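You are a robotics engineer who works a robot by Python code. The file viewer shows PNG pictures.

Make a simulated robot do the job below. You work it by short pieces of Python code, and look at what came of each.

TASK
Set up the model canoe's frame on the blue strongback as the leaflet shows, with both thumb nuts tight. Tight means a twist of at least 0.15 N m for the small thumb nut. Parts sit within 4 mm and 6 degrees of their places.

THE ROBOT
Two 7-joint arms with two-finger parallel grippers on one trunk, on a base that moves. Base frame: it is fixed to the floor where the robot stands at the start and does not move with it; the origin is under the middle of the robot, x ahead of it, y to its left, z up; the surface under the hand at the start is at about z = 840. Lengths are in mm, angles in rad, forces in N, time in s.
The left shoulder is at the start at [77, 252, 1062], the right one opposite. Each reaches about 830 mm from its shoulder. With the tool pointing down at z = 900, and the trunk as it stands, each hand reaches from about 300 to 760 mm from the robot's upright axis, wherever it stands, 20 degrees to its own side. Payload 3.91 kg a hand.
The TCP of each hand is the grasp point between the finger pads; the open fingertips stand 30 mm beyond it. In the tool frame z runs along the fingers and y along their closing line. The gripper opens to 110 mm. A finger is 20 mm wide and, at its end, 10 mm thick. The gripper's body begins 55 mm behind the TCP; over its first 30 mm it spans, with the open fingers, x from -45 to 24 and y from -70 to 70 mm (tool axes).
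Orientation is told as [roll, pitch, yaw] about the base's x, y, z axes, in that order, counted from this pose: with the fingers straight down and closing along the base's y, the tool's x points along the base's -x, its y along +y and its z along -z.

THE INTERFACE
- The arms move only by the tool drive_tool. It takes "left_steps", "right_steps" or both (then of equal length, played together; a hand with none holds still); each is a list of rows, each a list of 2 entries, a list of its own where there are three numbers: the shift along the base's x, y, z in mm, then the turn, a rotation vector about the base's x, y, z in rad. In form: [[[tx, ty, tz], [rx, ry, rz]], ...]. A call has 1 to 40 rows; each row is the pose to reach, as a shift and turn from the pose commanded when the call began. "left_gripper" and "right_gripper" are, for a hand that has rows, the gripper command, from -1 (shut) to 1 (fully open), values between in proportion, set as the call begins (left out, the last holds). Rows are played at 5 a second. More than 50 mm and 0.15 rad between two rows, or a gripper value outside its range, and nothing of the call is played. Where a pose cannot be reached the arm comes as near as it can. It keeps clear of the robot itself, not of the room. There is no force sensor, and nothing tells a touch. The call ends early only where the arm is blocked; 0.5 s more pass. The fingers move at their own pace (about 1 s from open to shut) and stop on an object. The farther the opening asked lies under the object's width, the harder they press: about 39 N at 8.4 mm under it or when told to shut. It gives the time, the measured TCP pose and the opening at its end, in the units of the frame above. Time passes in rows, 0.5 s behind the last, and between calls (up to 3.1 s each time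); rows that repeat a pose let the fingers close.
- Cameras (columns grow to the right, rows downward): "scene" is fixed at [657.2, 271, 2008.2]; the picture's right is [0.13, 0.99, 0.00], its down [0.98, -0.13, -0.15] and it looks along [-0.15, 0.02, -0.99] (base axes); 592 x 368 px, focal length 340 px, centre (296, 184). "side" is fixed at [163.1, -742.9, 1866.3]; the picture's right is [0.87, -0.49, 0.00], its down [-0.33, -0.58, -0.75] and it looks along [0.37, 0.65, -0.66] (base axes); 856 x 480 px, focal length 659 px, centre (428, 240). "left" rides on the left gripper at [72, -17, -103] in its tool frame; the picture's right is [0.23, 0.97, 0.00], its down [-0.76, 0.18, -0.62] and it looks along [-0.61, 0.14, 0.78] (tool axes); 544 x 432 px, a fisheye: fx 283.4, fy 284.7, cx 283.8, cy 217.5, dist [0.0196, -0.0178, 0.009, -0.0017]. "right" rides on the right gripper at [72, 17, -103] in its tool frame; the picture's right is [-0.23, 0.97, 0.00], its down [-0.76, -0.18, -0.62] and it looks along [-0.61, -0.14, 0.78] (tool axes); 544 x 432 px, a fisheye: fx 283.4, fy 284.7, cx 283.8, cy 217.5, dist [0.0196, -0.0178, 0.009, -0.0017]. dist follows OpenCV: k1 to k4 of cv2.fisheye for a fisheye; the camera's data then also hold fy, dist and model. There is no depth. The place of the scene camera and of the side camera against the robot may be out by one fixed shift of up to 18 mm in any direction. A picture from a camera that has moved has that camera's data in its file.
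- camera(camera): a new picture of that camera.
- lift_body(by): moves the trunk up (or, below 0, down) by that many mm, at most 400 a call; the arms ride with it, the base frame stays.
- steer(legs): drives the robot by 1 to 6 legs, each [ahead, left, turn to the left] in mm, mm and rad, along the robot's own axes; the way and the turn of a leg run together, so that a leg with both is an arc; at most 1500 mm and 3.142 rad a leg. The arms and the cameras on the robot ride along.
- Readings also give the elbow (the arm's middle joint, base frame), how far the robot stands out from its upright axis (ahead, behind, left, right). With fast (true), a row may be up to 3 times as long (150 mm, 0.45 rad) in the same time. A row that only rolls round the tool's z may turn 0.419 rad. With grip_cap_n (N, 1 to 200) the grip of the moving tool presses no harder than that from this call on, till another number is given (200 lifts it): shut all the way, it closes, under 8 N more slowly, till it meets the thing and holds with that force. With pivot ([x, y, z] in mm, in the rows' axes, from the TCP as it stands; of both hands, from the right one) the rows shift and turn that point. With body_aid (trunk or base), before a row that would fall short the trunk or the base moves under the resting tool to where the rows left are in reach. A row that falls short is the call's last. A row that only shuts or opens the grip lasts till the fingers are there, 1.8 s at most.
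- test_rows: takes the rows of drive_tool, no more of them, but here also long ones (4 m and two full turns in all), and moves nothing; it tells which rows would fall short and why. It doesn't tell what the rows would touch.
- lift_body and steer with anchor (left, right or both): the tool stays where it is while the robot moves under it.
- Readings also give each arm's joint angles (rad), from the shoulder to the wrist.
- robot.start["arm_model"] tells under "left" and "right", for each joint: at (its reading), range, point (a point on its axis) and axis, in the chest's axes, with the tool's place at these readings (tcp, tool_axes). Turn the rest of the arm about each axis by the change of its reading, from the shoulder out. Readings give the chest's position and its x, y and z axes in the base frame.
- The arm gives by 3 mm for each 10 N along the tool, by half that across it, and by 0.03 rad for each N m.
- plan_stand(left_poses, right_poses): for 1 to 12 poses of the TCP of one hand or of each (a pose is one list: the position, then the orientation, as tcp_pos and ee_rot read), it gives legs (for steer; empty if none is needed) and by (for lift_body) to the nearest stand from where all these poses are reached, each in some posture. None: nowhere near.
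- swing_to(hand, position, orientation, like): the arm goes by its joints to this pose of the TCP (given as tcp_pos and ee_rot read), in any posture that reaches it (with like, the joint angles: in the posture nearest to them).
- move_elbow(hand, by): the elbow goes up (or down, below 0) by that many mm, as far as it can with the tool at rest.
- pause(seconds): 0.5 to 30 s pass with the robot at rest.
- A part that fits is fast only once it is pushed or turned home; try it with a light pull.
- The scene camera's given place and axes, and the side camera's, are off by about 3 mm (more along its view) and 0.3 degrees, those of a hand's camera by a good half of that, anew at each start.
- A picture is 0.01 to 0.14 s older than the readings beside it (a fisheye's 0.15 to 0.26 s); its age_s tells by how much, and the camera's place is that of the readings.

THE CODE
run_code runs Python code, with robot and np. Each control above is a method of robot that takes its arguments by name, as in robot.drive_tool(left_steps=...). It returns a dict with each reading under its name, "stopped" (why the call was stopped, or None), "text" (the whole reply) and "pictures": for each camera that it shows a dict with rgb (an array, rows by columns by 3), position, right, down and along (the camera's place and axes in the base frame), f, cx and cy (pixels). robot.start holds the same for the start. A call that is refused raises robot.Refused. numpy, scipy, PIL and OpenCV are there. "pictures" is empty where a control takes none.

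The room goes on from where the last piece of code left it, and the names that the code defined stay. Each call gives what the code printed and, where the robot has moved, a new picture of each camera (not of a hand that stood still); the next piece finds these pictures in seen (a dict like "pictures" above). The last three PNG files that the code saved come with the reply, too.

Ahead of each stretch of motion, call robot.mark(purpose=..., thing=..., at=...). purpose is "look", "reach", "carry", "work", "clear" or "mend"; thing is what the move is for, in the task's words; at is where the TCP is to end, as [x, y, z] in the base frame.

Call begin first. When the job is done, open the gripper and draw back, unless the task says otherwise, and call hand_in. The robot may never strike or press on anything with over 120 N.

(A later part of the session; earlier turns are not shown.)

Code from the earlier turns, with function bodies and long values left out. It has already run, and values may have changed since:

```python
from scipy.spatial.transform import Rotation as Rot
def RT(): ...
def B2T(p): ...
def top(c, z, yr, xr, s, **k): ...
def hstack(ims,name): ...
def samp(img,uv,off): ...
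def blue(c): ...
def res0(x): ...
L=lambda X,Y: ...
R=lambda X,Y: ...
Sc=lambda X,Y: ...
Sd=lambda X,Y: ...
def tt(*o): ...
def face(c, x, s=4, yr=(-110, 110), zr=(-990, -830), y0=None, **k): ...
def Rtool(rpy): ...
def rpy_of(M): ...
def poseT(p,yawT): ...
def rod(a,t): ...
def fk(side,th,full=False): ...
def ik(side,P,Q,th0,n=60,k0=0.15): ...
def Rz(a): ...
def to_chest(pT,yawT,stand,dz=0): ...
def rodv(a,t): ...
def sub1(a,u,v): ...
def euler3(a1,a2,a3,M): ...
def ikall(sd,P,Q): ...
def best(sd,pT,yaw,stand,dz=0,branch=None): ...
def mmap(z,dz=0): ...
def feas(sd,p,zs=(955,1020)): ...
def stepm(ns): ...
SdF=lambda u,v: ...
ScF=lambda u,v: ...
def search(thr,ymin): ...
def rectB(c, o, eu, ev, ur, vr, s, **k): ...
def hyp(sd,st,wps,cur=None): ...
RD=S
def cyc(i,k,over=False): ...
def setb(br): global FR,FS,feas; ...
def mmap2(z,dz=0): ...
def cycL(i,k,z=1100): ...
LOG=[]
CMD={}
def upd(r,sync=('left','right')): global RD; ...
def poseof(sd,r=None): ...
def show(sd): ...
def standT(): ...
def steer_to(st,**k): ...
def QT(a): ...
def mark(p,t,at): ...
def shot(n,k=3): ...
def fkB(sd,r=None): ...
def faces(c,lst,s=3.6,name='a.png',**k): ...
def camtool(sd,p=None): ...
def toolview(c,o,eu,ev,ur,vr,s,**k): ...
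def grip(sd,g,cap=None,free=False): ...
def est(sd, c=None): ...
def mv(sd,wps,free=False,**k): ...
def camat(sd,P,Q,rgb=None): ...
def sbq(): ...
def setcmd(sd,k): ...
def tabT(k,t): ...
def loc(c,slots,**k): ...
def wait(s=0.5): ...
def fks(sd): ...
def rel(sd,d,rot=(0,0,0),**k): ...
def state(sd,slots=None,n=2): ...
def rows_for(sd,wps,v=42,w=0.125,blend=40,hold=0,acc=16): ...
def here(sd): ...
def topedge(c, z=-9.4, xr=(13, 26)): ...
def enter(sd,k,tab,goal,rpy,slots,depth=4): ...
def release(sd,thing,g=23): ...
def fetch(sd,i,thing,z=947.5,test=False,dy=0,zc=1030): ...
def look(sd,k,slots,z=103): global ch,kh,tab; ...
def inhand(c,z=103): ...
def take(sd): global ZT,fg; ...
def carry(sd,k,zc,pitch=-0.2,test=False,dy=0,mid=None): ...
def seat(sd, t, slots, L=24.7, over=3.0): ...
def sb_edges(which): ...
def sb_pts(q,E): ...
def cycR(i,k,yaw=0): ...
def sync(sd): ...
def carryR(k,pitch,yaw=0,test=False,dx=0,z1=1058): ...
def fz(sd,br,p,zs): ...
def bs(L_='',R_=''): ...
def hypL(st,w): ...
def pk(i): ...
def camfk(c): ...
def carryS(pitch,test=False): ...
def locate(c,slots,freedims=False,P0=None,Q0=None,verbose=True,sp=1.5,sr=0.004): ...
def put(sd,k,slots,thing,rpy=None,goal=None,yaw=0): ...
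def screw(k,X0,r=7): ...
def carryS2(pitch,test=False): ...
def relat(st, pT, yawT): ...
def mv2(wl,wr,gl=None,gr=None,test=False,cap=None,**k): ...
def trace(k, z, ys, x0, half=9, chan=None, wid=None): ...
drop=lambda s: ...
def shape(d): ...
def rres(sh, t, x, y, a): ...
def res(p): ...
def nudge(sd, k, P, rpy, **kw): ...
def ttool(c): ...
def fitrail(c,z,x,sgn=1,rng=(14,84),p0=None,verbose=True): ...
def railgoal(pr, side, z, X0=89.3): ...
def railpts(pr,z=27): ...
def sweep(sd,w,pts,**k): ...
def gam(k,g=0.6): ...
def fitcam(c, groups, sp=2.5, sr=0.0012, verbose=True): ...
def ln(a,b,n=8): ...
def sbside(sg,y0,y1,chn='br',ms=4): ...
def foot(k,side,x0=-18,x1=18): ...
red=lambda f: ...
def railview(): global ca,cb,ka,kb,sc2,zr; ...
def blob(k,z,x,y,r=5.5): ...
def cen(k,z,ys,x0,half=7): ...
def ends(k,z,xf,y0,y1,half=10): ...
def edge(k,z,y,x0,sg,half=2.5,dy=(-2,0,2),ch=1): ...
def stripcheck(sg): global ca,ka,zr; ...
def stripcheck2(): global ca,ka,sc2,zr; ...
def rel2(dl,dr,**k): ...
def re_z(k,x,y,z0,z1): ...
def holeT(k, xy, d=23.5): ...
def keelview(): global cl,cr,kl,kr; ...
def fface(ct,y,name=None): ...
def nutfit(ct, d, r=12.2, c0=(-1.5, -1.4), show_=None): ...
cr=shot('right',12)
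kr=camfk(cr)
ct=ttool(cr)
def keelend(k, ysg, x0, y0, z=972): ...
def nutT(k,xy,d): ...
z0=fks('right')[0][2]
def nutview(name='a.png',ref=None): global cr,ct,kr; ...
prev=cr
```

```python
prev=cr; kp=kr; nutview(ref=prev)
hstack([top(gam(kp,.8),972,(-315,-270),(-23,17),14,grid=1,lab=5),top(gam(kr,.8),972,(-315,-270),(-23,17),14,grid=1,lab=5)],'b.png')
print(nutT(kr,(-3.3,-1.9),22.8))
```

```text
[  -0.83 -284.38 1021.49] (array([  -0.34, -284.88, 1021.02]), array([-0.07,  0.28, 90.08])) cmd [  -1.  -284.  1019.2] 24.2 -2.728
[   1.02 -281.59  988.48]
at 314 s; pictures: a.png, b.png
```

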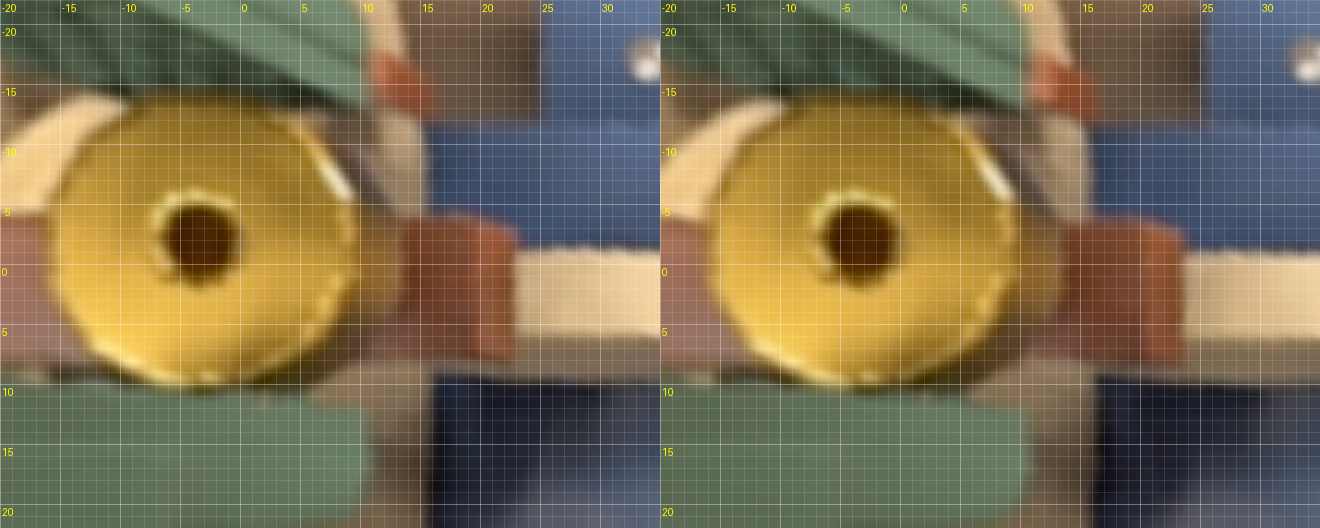

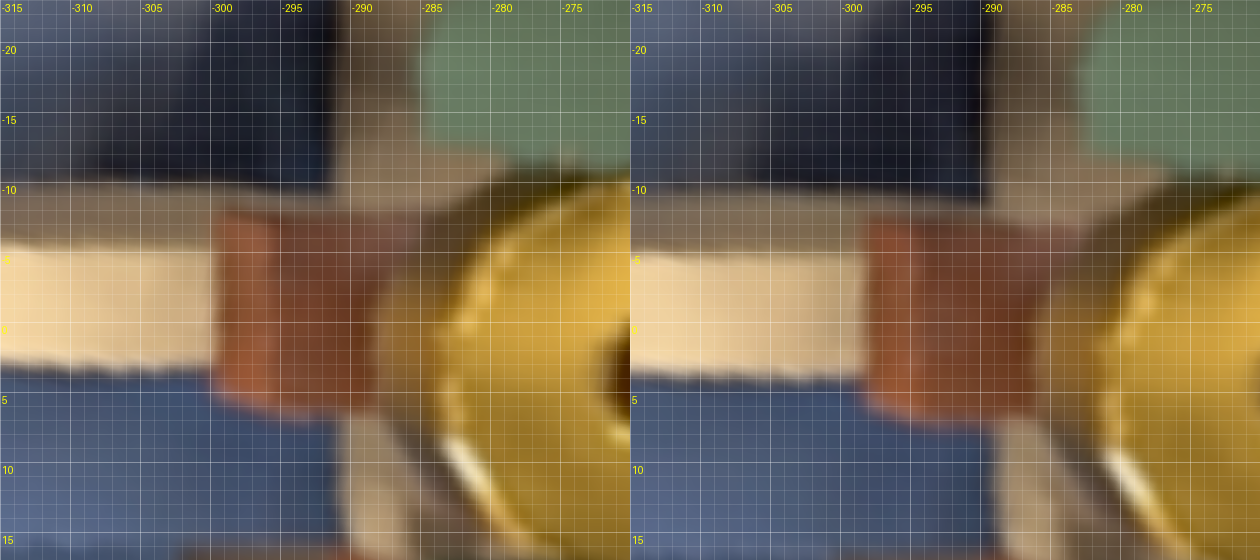

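```python
def turn(yaw1,dz=0.,ecc=(-0.9,-0.4),shift=(0,0),w=0.14,hold=1,g=None,cap=None,test=False):
    # roll about the nut's axis (ecc in tool x, y) from the commanded yaw to yaw1, sinking dz
    global YAW
    P0,Q0=CMD['right']; p0=B2T(P0); e=np.array([ecc[0],ecc[1],0.]); c=P0+Q0@e; da=np.radians(yaw1-YAW); n=max(1,int(np.ceil(abs(da)/w)))
    t=np.arange(1,n+1)/n; rows=[]
    for s in t:
        R_=Rz(da*s); P=c-R_@Q0@e+RT()@np.array([shift[0]*s,shift[1]*s,dz*s]); rows.append([list(map(float,P-P0)),[0.,0.,float(da*s)]])
    rows+=[rows[-1]]*hold
    if test: return len(rows),robot.test_rows(right_steps=rows)['text']
    a=dict(right_steps=rows)
    if g is not None: a['right_gripper']=float(g/55-1)
    if cap is not None: a['grip_cap_n']=cap
    r=upd(robot.drive_tool(**a),sync=()); CMD['right']=(P,Rz(da)@Q0); YAW=yaw1
    f,ang=fks('right'); print('t%.1f'%r['t'],'cmd',here('right')[0],YAW,'fk',f,ang,'tcp',B2T(r['right_tcp_pos']),'open',r['right_opening'],'j7',r['right_joint angles'][6],'chest z',r['chest position'][2])
YAW=90.
mark('work','first thumb nut',[-1.5,-284,1005])
turn(0,dz=-0.8)
```

```text
t316.5 cmd [  -1.5 -282.7 1018.4] 0 fk [  -2.07 -282.79 1018.61] [-0.21  0.12 -0.15] tcp [  -2.23 -282.04 1019.5 ] open 24.2 j7 -1.227 chest z 1071.1
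at 316 s; pictures: scene, right, side
```

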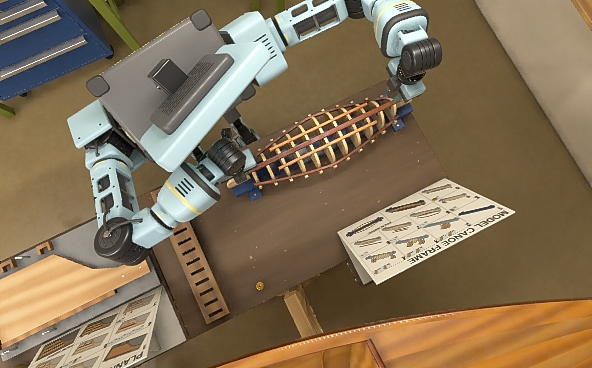

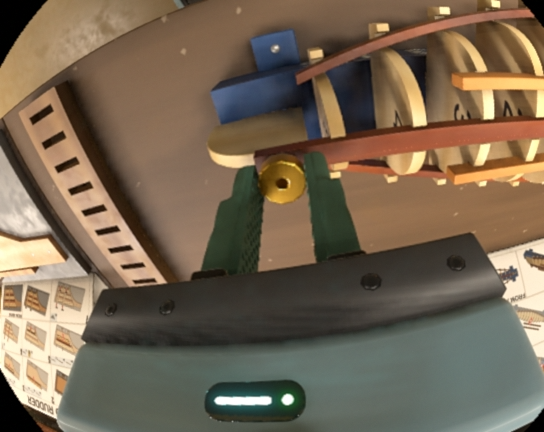

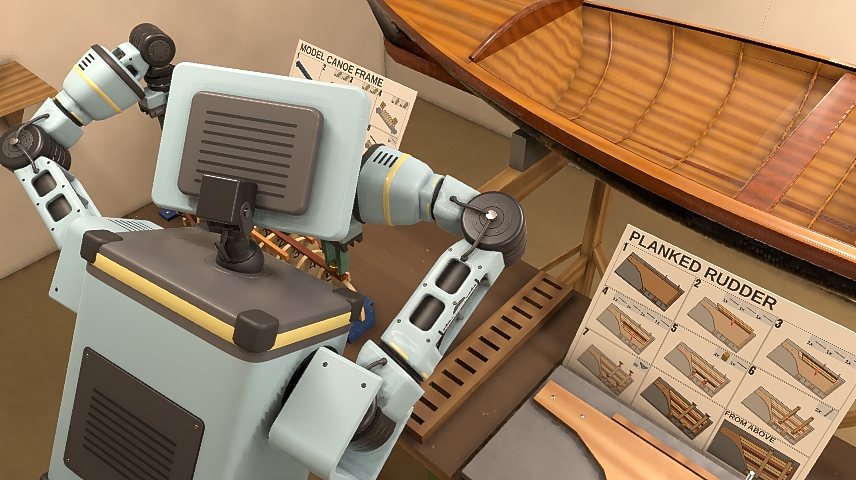

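```python
prev=cr; kp=kr; nutview(ref=prev)
top(gam(kr,.8),972,(-315,-240),(-28,28),15,grid=1,lab=5,name='b.png')
print(nutT(kr,(-3.3,-1.9),22.8))
```

```text
[  -2.5  -282.7  1019.31] (array([  -2.07, -282.79, 1018.61]), array([-0.21,  0.12, -0.15])) cmd [  -1.5 -282.7 1018.4] 24.2 -1.227
[   0.37 -284.64  986.31]
at 316 s; pictures: a.png, b.png
```

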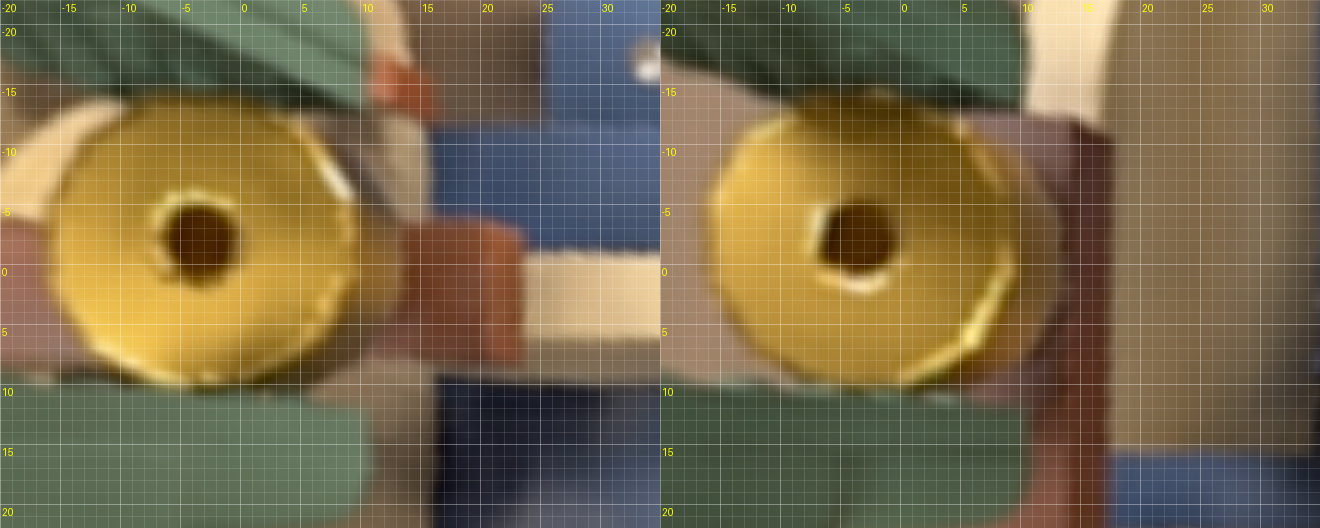

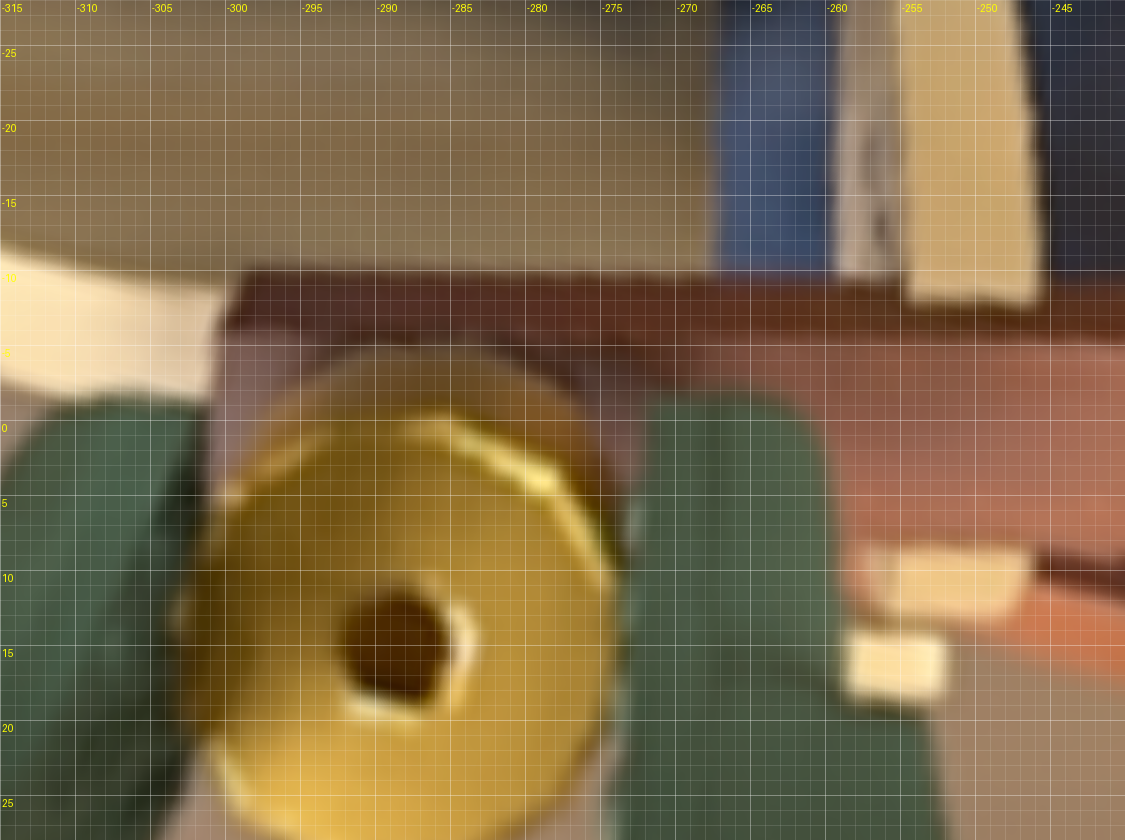

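```python
turn(-90,dz=-3.0,shift=(0.2,-0.8))
```

```text
t319.2 cmd [  -0.  -283.  1015.4] -90 fk [   0.21 -281.57 1015.  ] [  0.05   0.05 -90.06] tcp [  -0.7  -284.04 1013.8 ] open 24.2 j7 0.288 chest z 1071.7
at 319 s; pictures: scene, right, side
```

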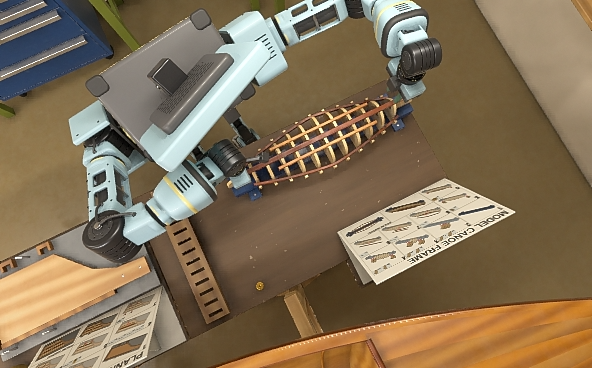

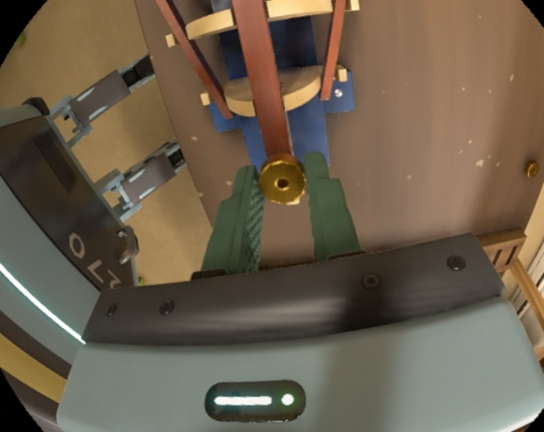

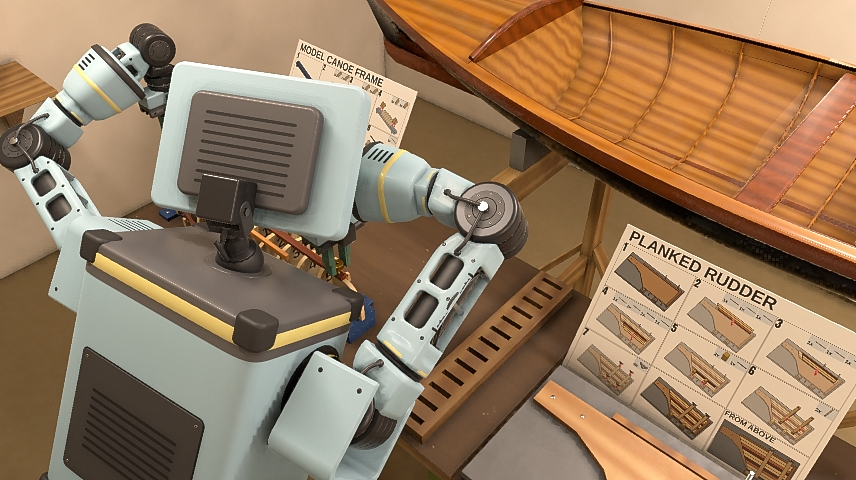

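```python
prev=cr; kp=kr; nutview(ref=prev)
top(gam(kr,.8),972,(-315,-240),(-28,28),15,grid=1,lab=5,name='b.png')
print(nutT(kr,(-3.3,-1.9),22.8))
```

```text
[  -0.39 -282.39 1014.64] (array([   0.21, -281.57, 1015.  ]), array([  0.05,   0.05, -90.06])) cmd [  -0.  -283.  1015.4] 24.2 0.288
[  -2.17 -285.3   981.64]
at 319 s; pictures: a.png, b.png
```

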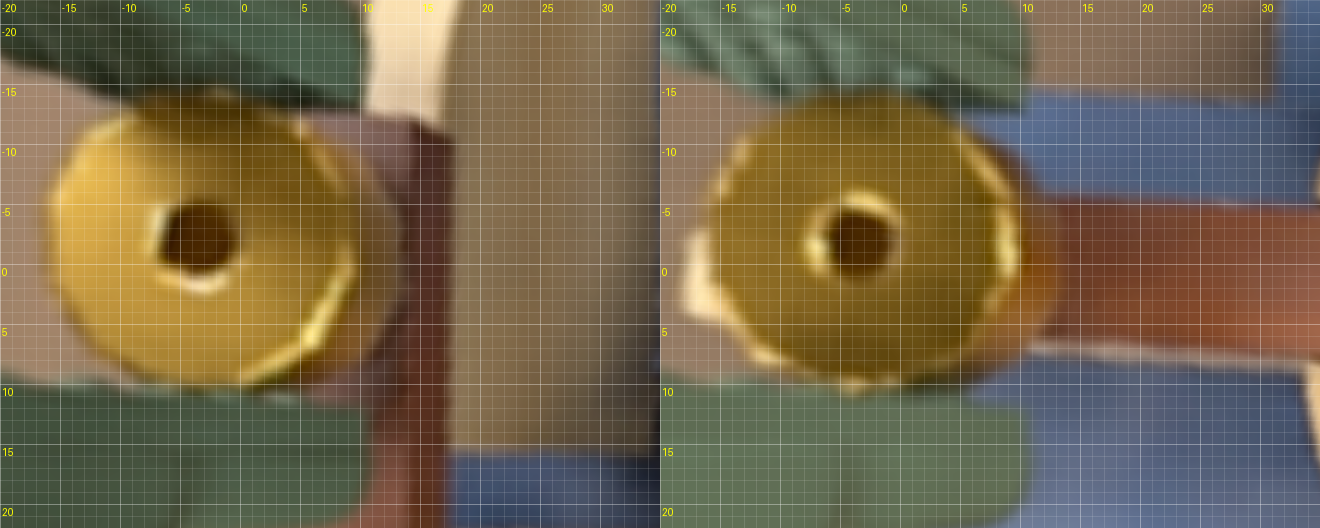

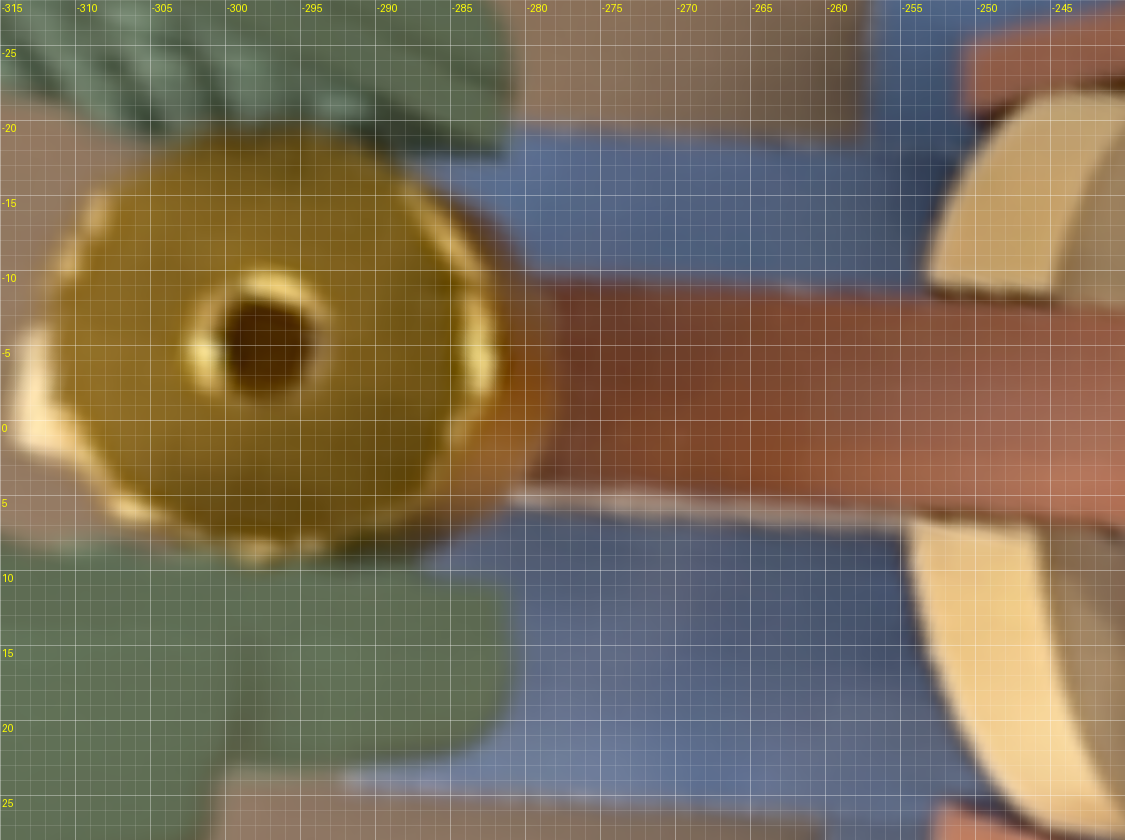

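```python
turn(-150,dz=-5.5,hold=2)
```

```text
t321.2 cmd [   0.58 -283.8  1009.9 ] -150 fk [   1.21 -282.63 1009.42] [   0.16    0.13 -150.04] tcp [  -0.32 -284.17 1011.4 ] open 24.2 j7 1.339 chest z 1071.3
at 321 s; pictures: scene, right, side
```

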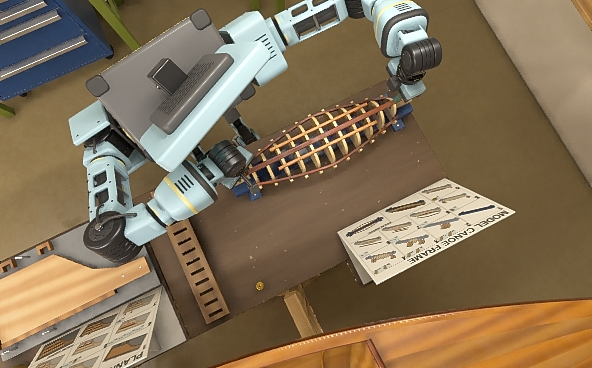

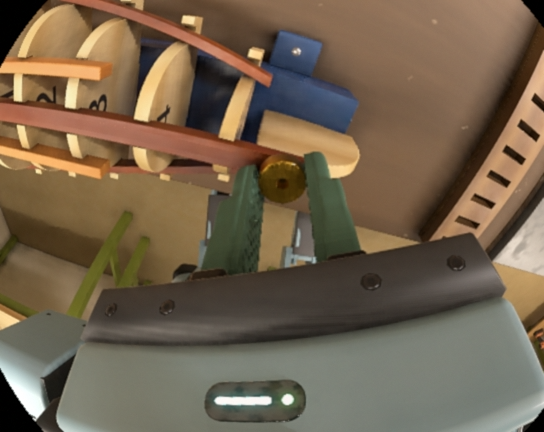

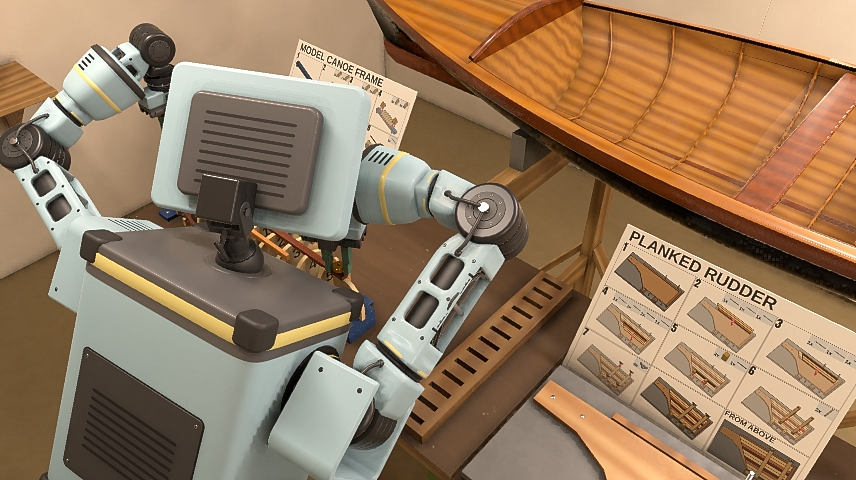

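```python
prev=cr; kp=kr; nutview(ref=prev)
top(gam(kr,.8),972,(-315,-240),(-28,28),15,grid=1,lab=5,name='b.png')
print(nutT(kr,(-3.3,-1.9),22.8))
```

```text
[   0.55 -283.34 1010.77] (array([   1.21, -282.63, 1009.42]), array([   0.16,    0.13, -150.04])) cmd [   0.58 -283.8  1009.9 ] 24.2 1.339
[  -2.79 -283.28  977.75]
at 321 s; pictures: a.png, b.png
```

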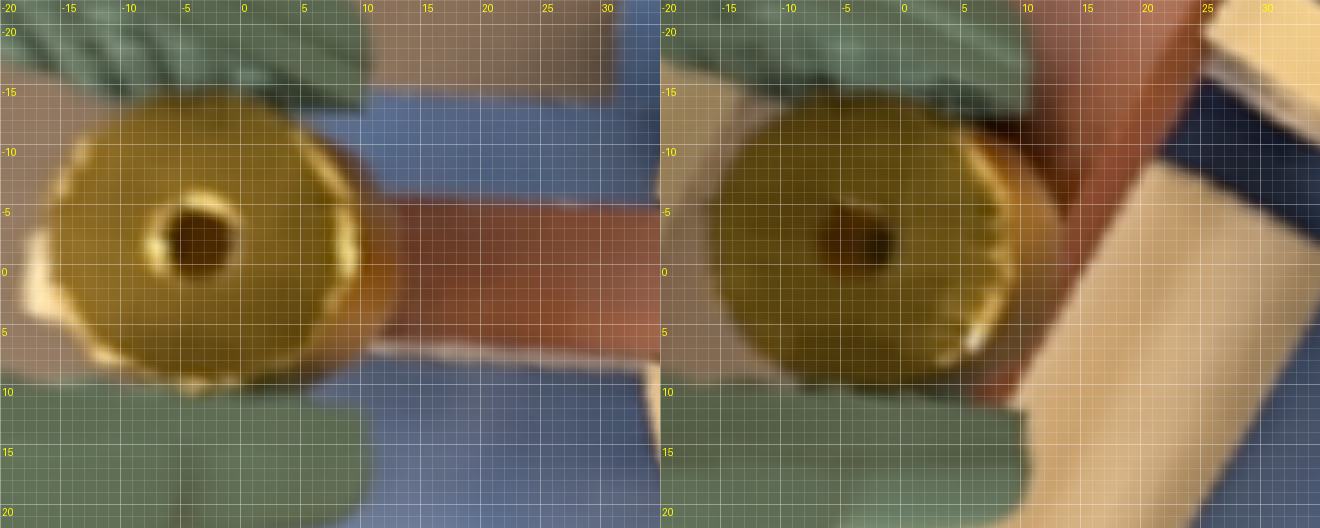

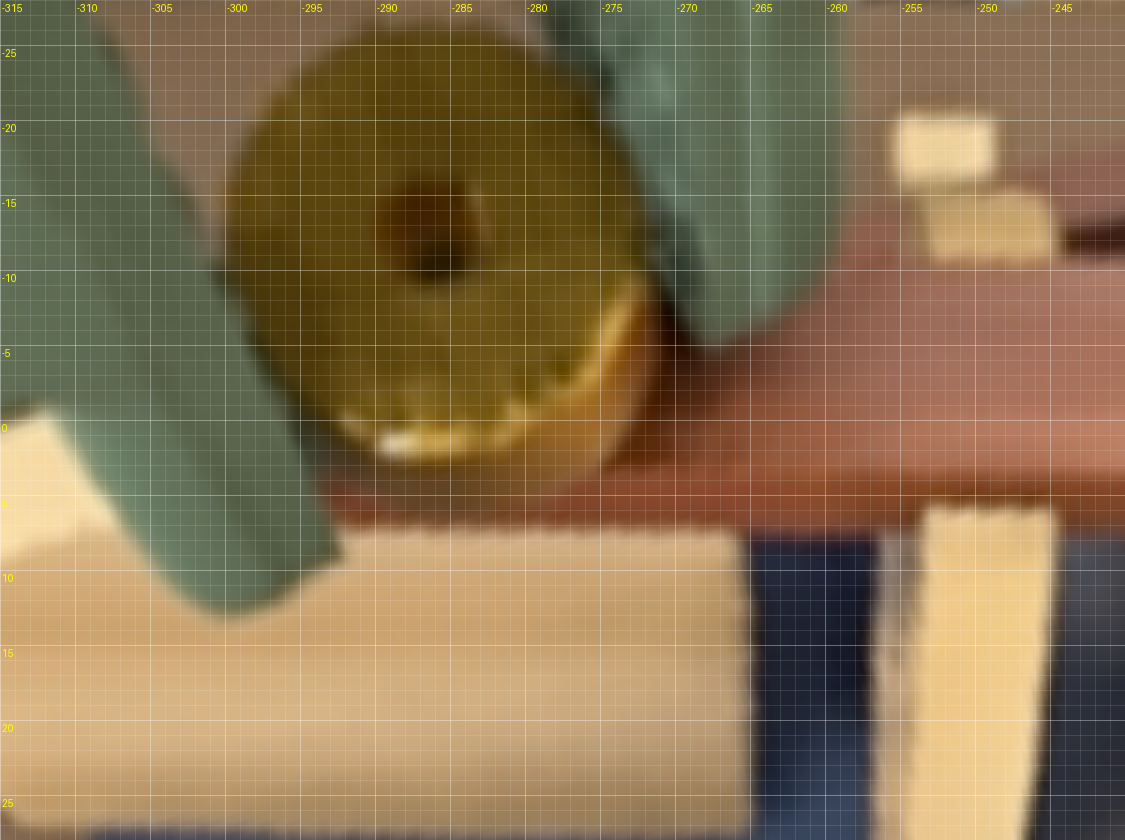

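```python
turn(-185,dz=-5.5,hold=2,w=0.11)
```

```text
t323.3 cmd [   0.46 -284.38 1004.4 ] -185 fk [   0.77 -282.21 1006.68] [  0.11   0.18 174.75] tcp [  -0.29 -284.39 1008.  ] open 24.1 j7 1.953 chest z 1071.2
at 323 s; pictures: scene, right, side
```

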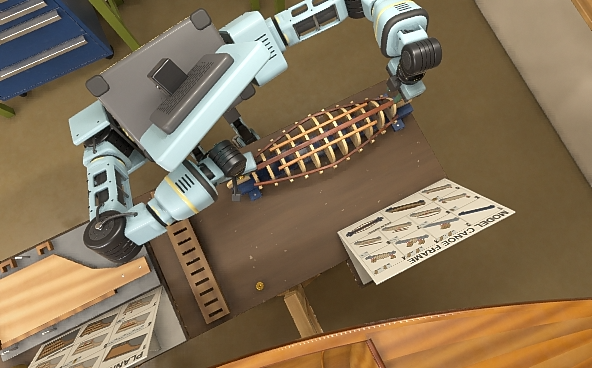

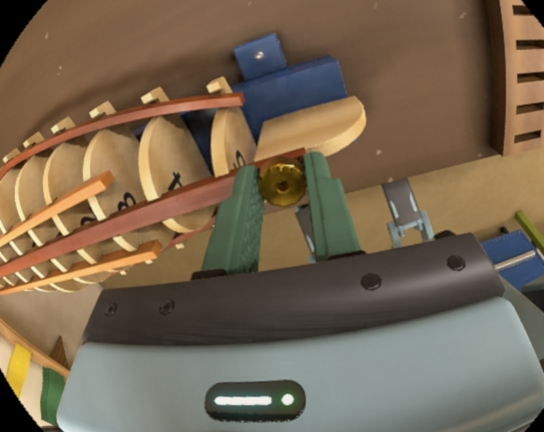

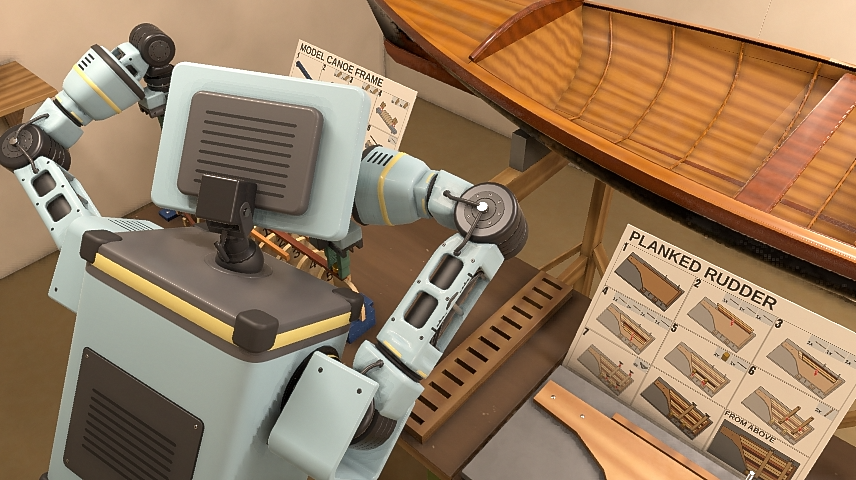

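```python
prev=cr; kp=kr; nutview(ref=prev)
top(gam(kr,.8),972,(-315,-240),(-28,28),15,grid=1,lab=5,name='b.png')
print(nutT(kr,(-3.3,-1.9),22.8))
```

```text
[   0.2  -283.13 1007.31] (array([   0.77, -282.21, 1006.68]), array([  0.11,   0.18, 174.75])) cmd [   0.46 -284.38 1004.4 ] 24.1 1.953
[  -2.47 -281.14  974.3 ]
at 323 s; pictures: a.png, b.png
```

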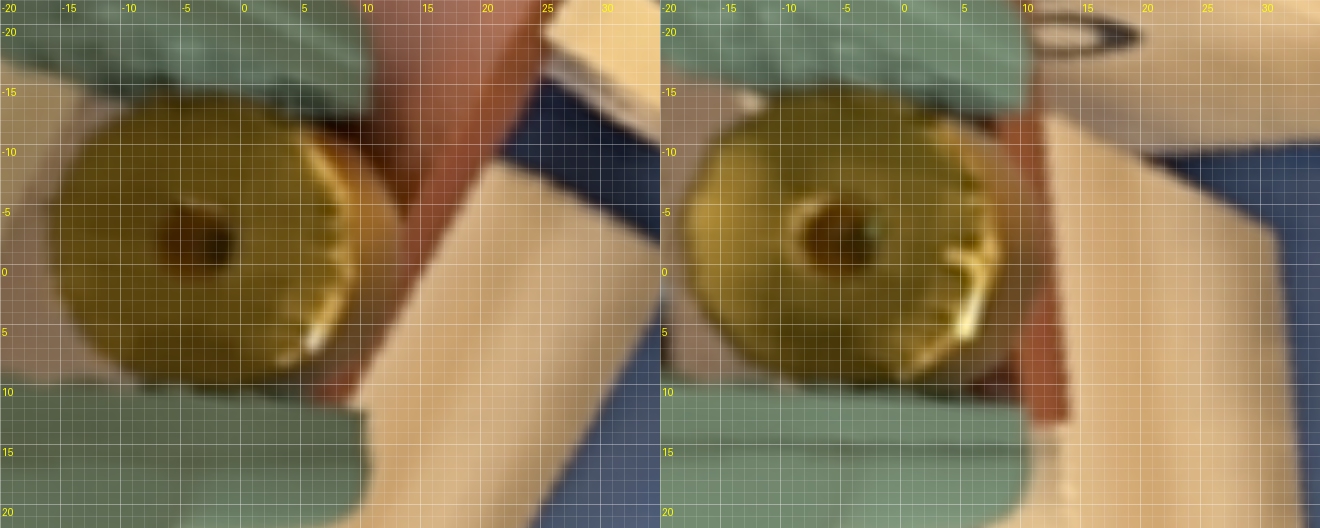

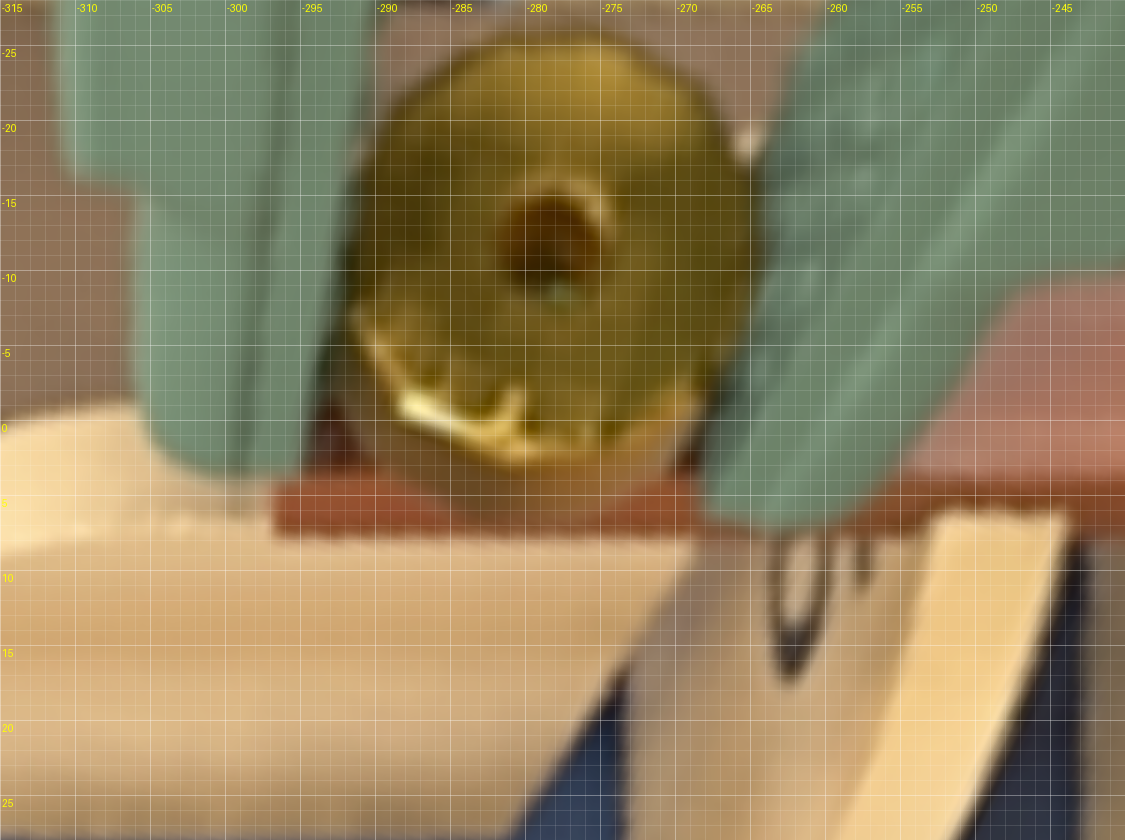

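```python
turn(-238,dz=1.5,ecc=(0,0),shift=(-1.7,0.5),hold=2)
```

```text
t325.3 cmd [  -1.24 -283.88 1005.9 ] -238 fk [  -0.29 -282.43 1006.44] [ -0.08   0.01 121.98] tcp [  -0.85 -283.56 1007.8 ] open 24.1 j7 2.838 chest z 1072.1
at 325 s; pictures: scene, right, side
```

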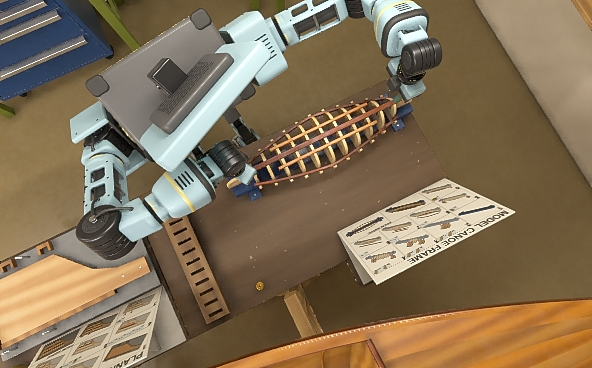

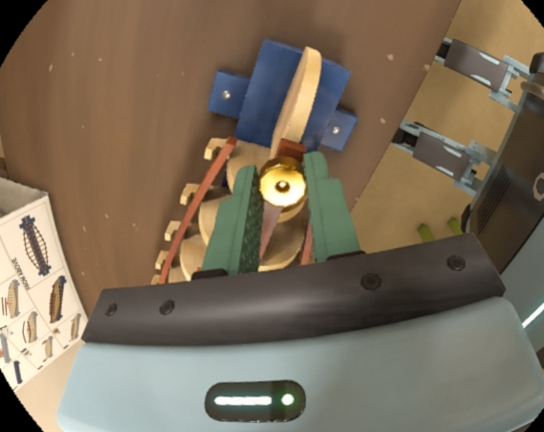

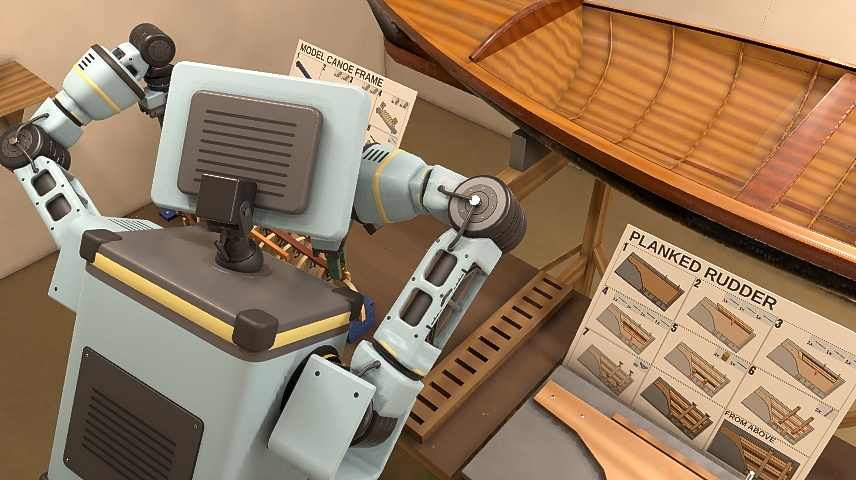

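```python
prev=cr; kp=kr; nutview(ref=prev)
top(gam(kr,.8),972,(-315,-240),(-28,28),15,grid=1,lab=5,name='b.png')
```

```text
[  -0.41 -283.42 1007.32] (array([  -0.29, -282.43, 1006.44]), array([ -0.08,   0.01, 121.98])) cmd [  -1.24 -283.88 1005.9 ] 24.1 2.838
at 325 s; pictures: a.png, b.png
```

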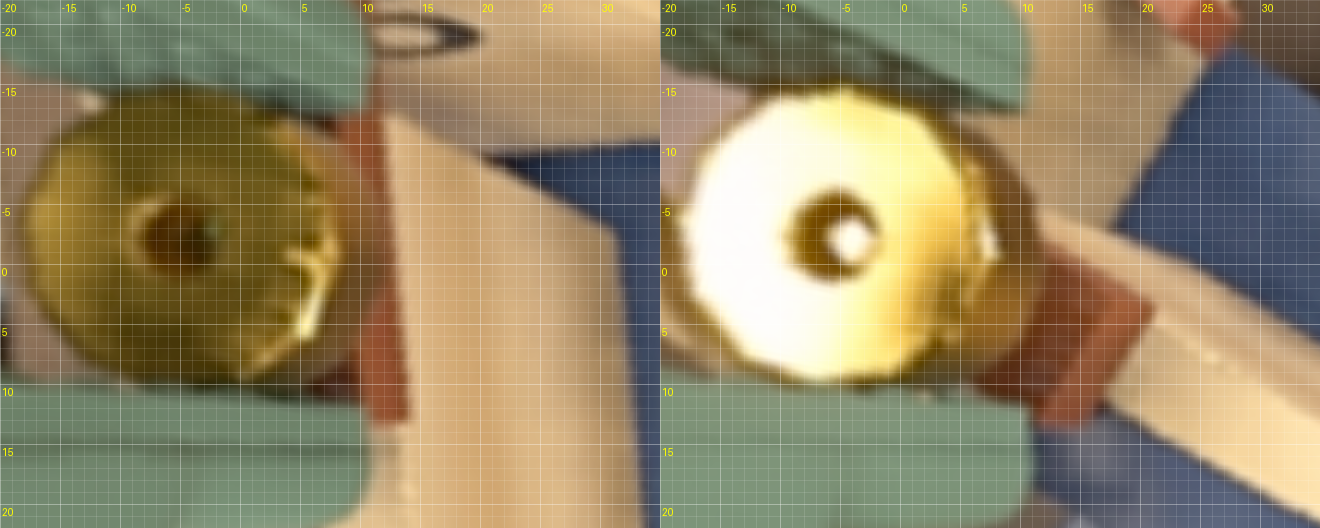

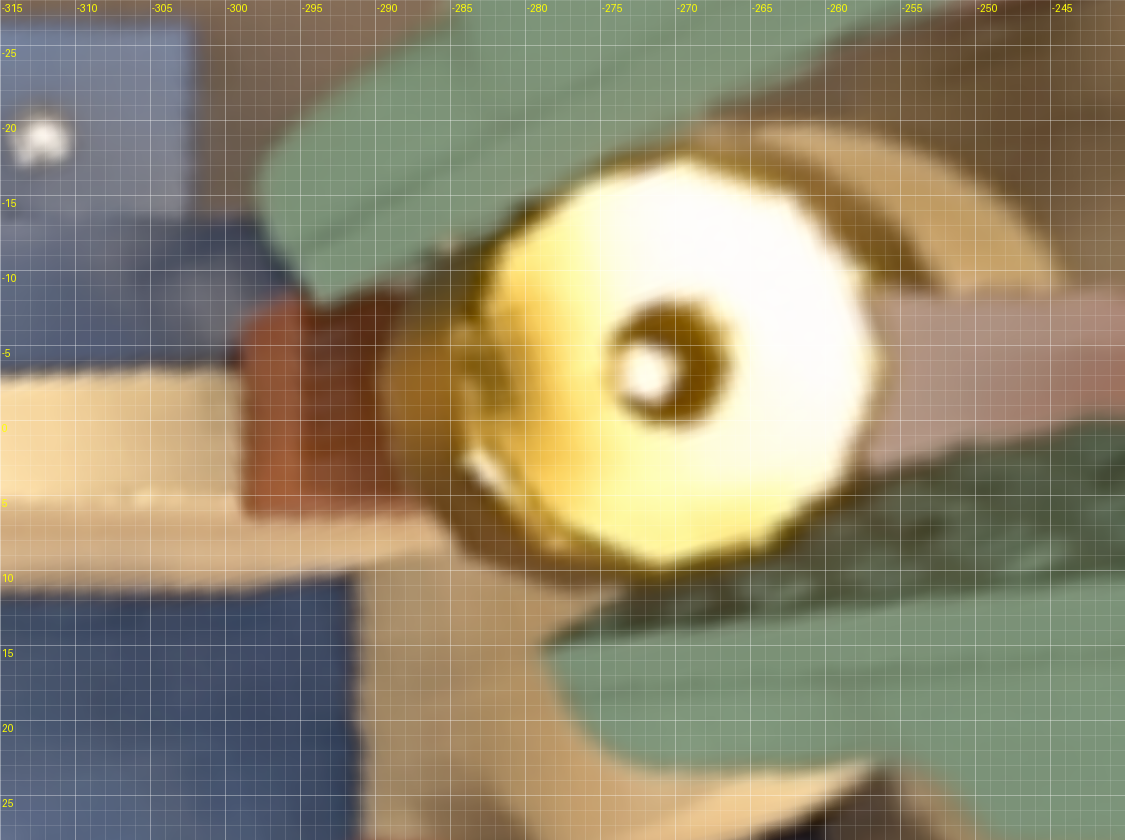

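```python
def roll(yaw1,g=None,cap=None,dz=0.,shift=(0,0),w=0.4,hold=0,pre=1,test=False,ease=True):
    # optional grip row, optional small shift row, then rows that only roll round the tool's axis
    global YAW
    P0,Q0=CMD['right']; da=np.radians(yaw1-YAW); D=RT()@np.array([shift[0],shift[1],dz],float); rows=[]
    if g is not None: rows+=[[[0.,0.,0.],[0.,0.,0.]]]*pre
    t=list(map(float,D)); ax=-Q0[:,2]
    if np.linalg.norm(D)>0: rows.append([t,list(map(float,ax*np.sign(da)*min(abs(da),0.08)))])
    if abs(da)>1e-6:
        a0=min(abs(da),0.08) if np.linalg.norm(D)>0 else 0.; n=1
        while True:
            st=np.ones(n)
            if ease and n>=4: st[0]=0.55; st[-2]=0.75; st[-1]=0.35
            if (abs(da)-a0)/st.sum()<=w: break
            n+=1
        for a_ in a0+np.cumsum(st)/st.sum()*(abs(da)-a0): rows.append([t,list(map(float,ax*np.sign(da)*a_))])
    rows+=[rows[-1]]*hold
    if test: return len(rows),robot.test_rows(right_steps=rows)['text']
    a=dict(right_steps=rows)
    if g is not None: a['right_gripper']=float(g/55-1)
    if cap is not None: a['grip_cap_n']=cap
    r=upd(robot.drive_tool(**a),sync=()); CMD['right']=(P0+D,Rot.from_rotvec(ax*da).as_matrix()@Q0); YAW=yaw1
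    f,ang=fks('right'); print('t%.1f'%r['t'],'rows',len(rows),'cmd',here('right')[0],YAW,'fk',f,ang,'tcp',B2T(r['right_tcp_pos']),'yaw',round(float(poseof('right')[1][2]),2),'open',r['right_opening'],'j7',r['right_joint angles'][6])
print(roll(92,g=42,test=True))
roll(92,g=42,hold=1)
```

```text
(17, 'every row is in reach')
t329.5 rows 18 cmd [  -1.24 -283.88 1005.9 ] 92 fk [   0.96 -283.5  1005.67] [ 0.05 -0.08 91.96] tcp [   0.37 -284.61 1006.4 ] yaw 91.94 open 42.2 j7 -2.742
at 330 s; pictures: scene, right, side
```

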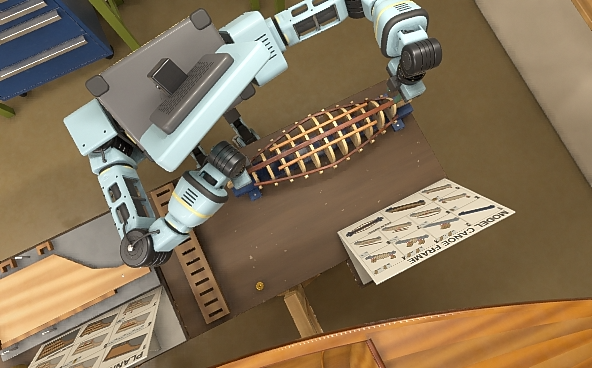

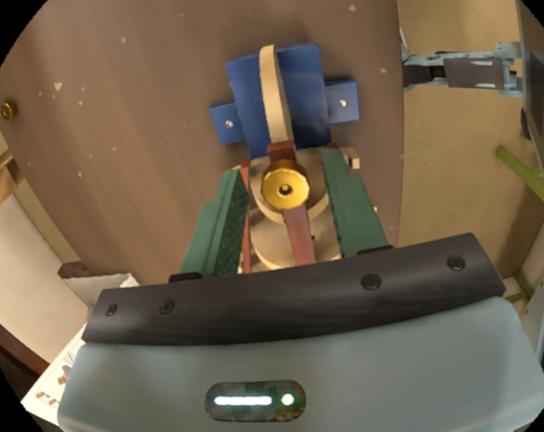

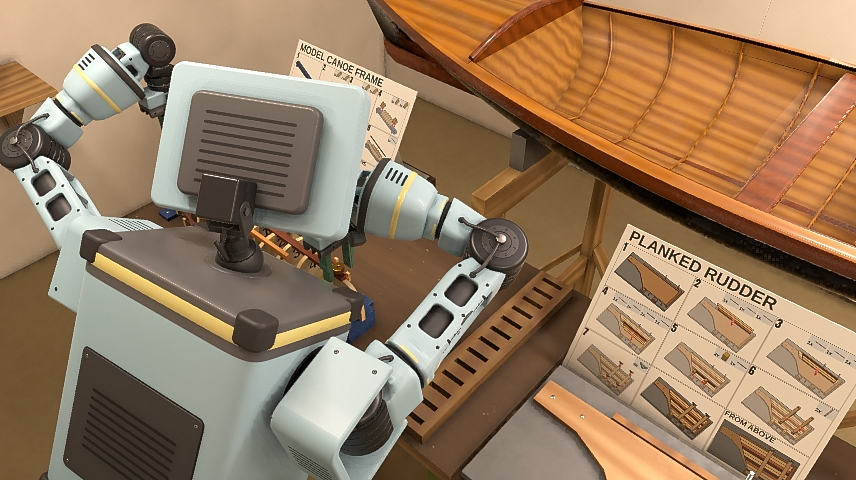

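```python
prev=cr; kp=kr; nutview(ref=prev)
top(gam(kr,.8),972,(-315,-240),(-28,28),15,grid=1,lab=5,name='b.png')
```

```text
[   0.37 -283.91 1006.25] (array([   0.96, -283.5 , 1005.67]), array([ 0.05, -0.08, 91.96])) cmd [  -1.24 -283.88 1005.9 ] 42.2 -2.742
at 330 s; pictures: a.png, b.png
```

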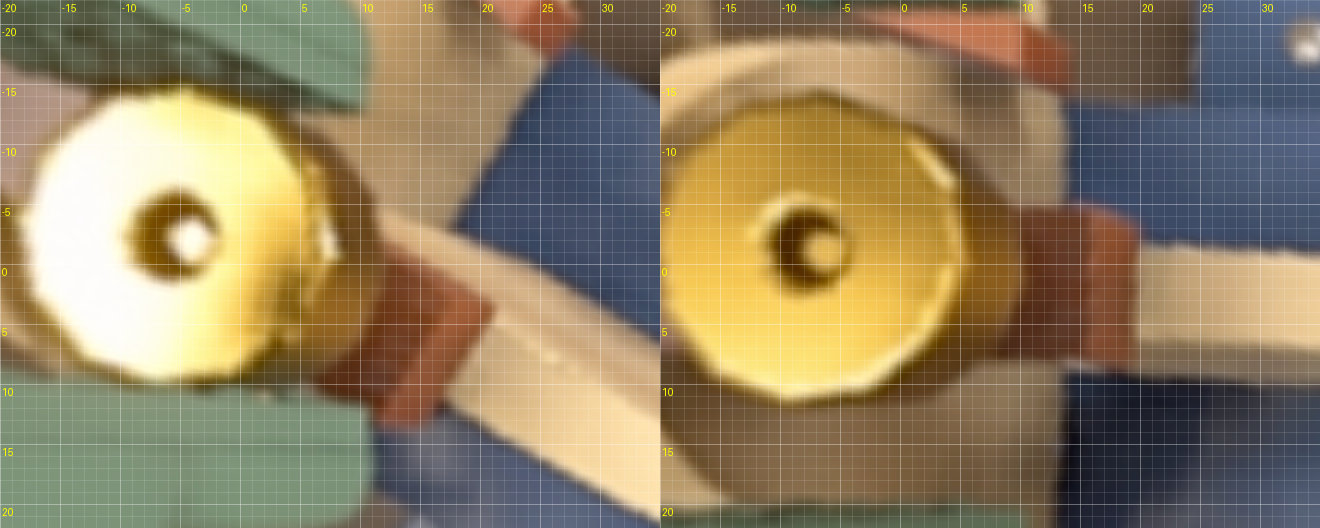

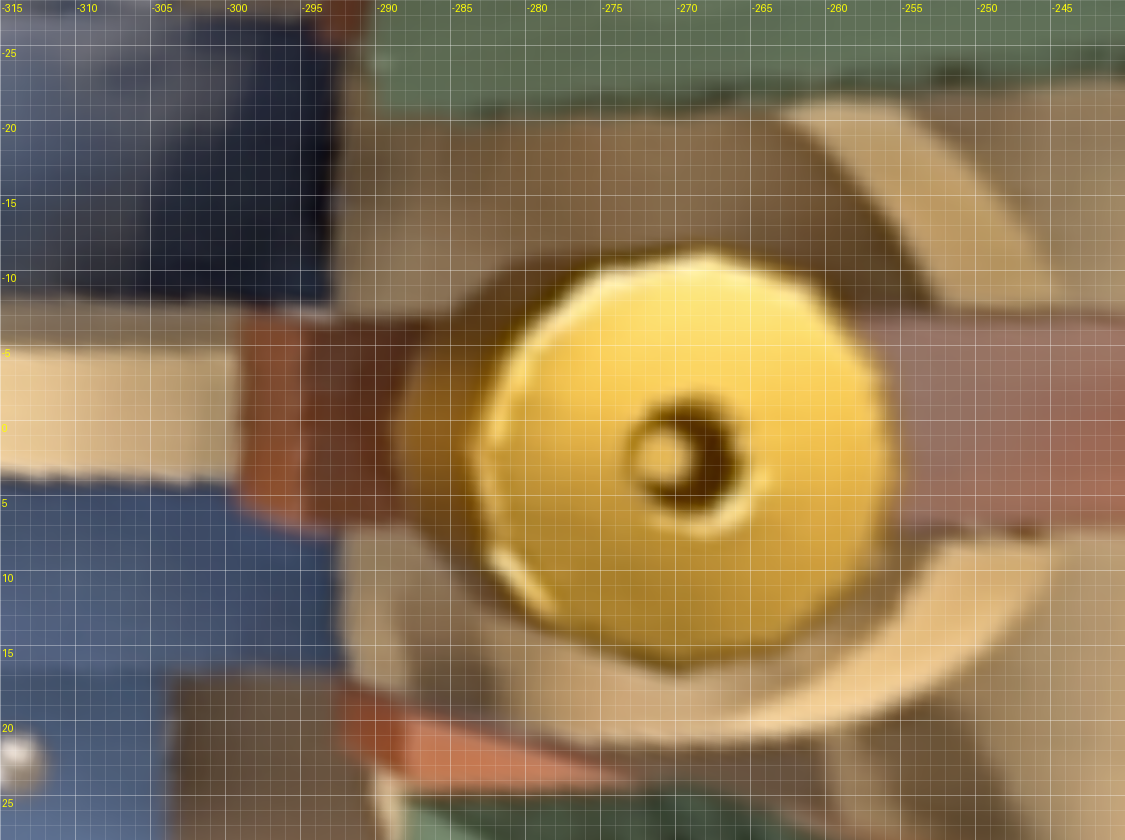

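```python
G0=(cr,kr)
roll(-238,g=0,cap=25,dz=-0.8,shift=(-0.2,1.2),w=0.3,hold=1)
```

```text
t335.3 rows 24 cmd [  -1.44 -282.68 1005.1 ] -238 fk [  -1.62 -282.7  1006.14] [  0.21   0.27 121.94] tcp [  -2.14 -282.7  1005.6 ] yaw 121.84 open 23.7 j7 2.845
at 335 s; pictures: scene, right, side
```

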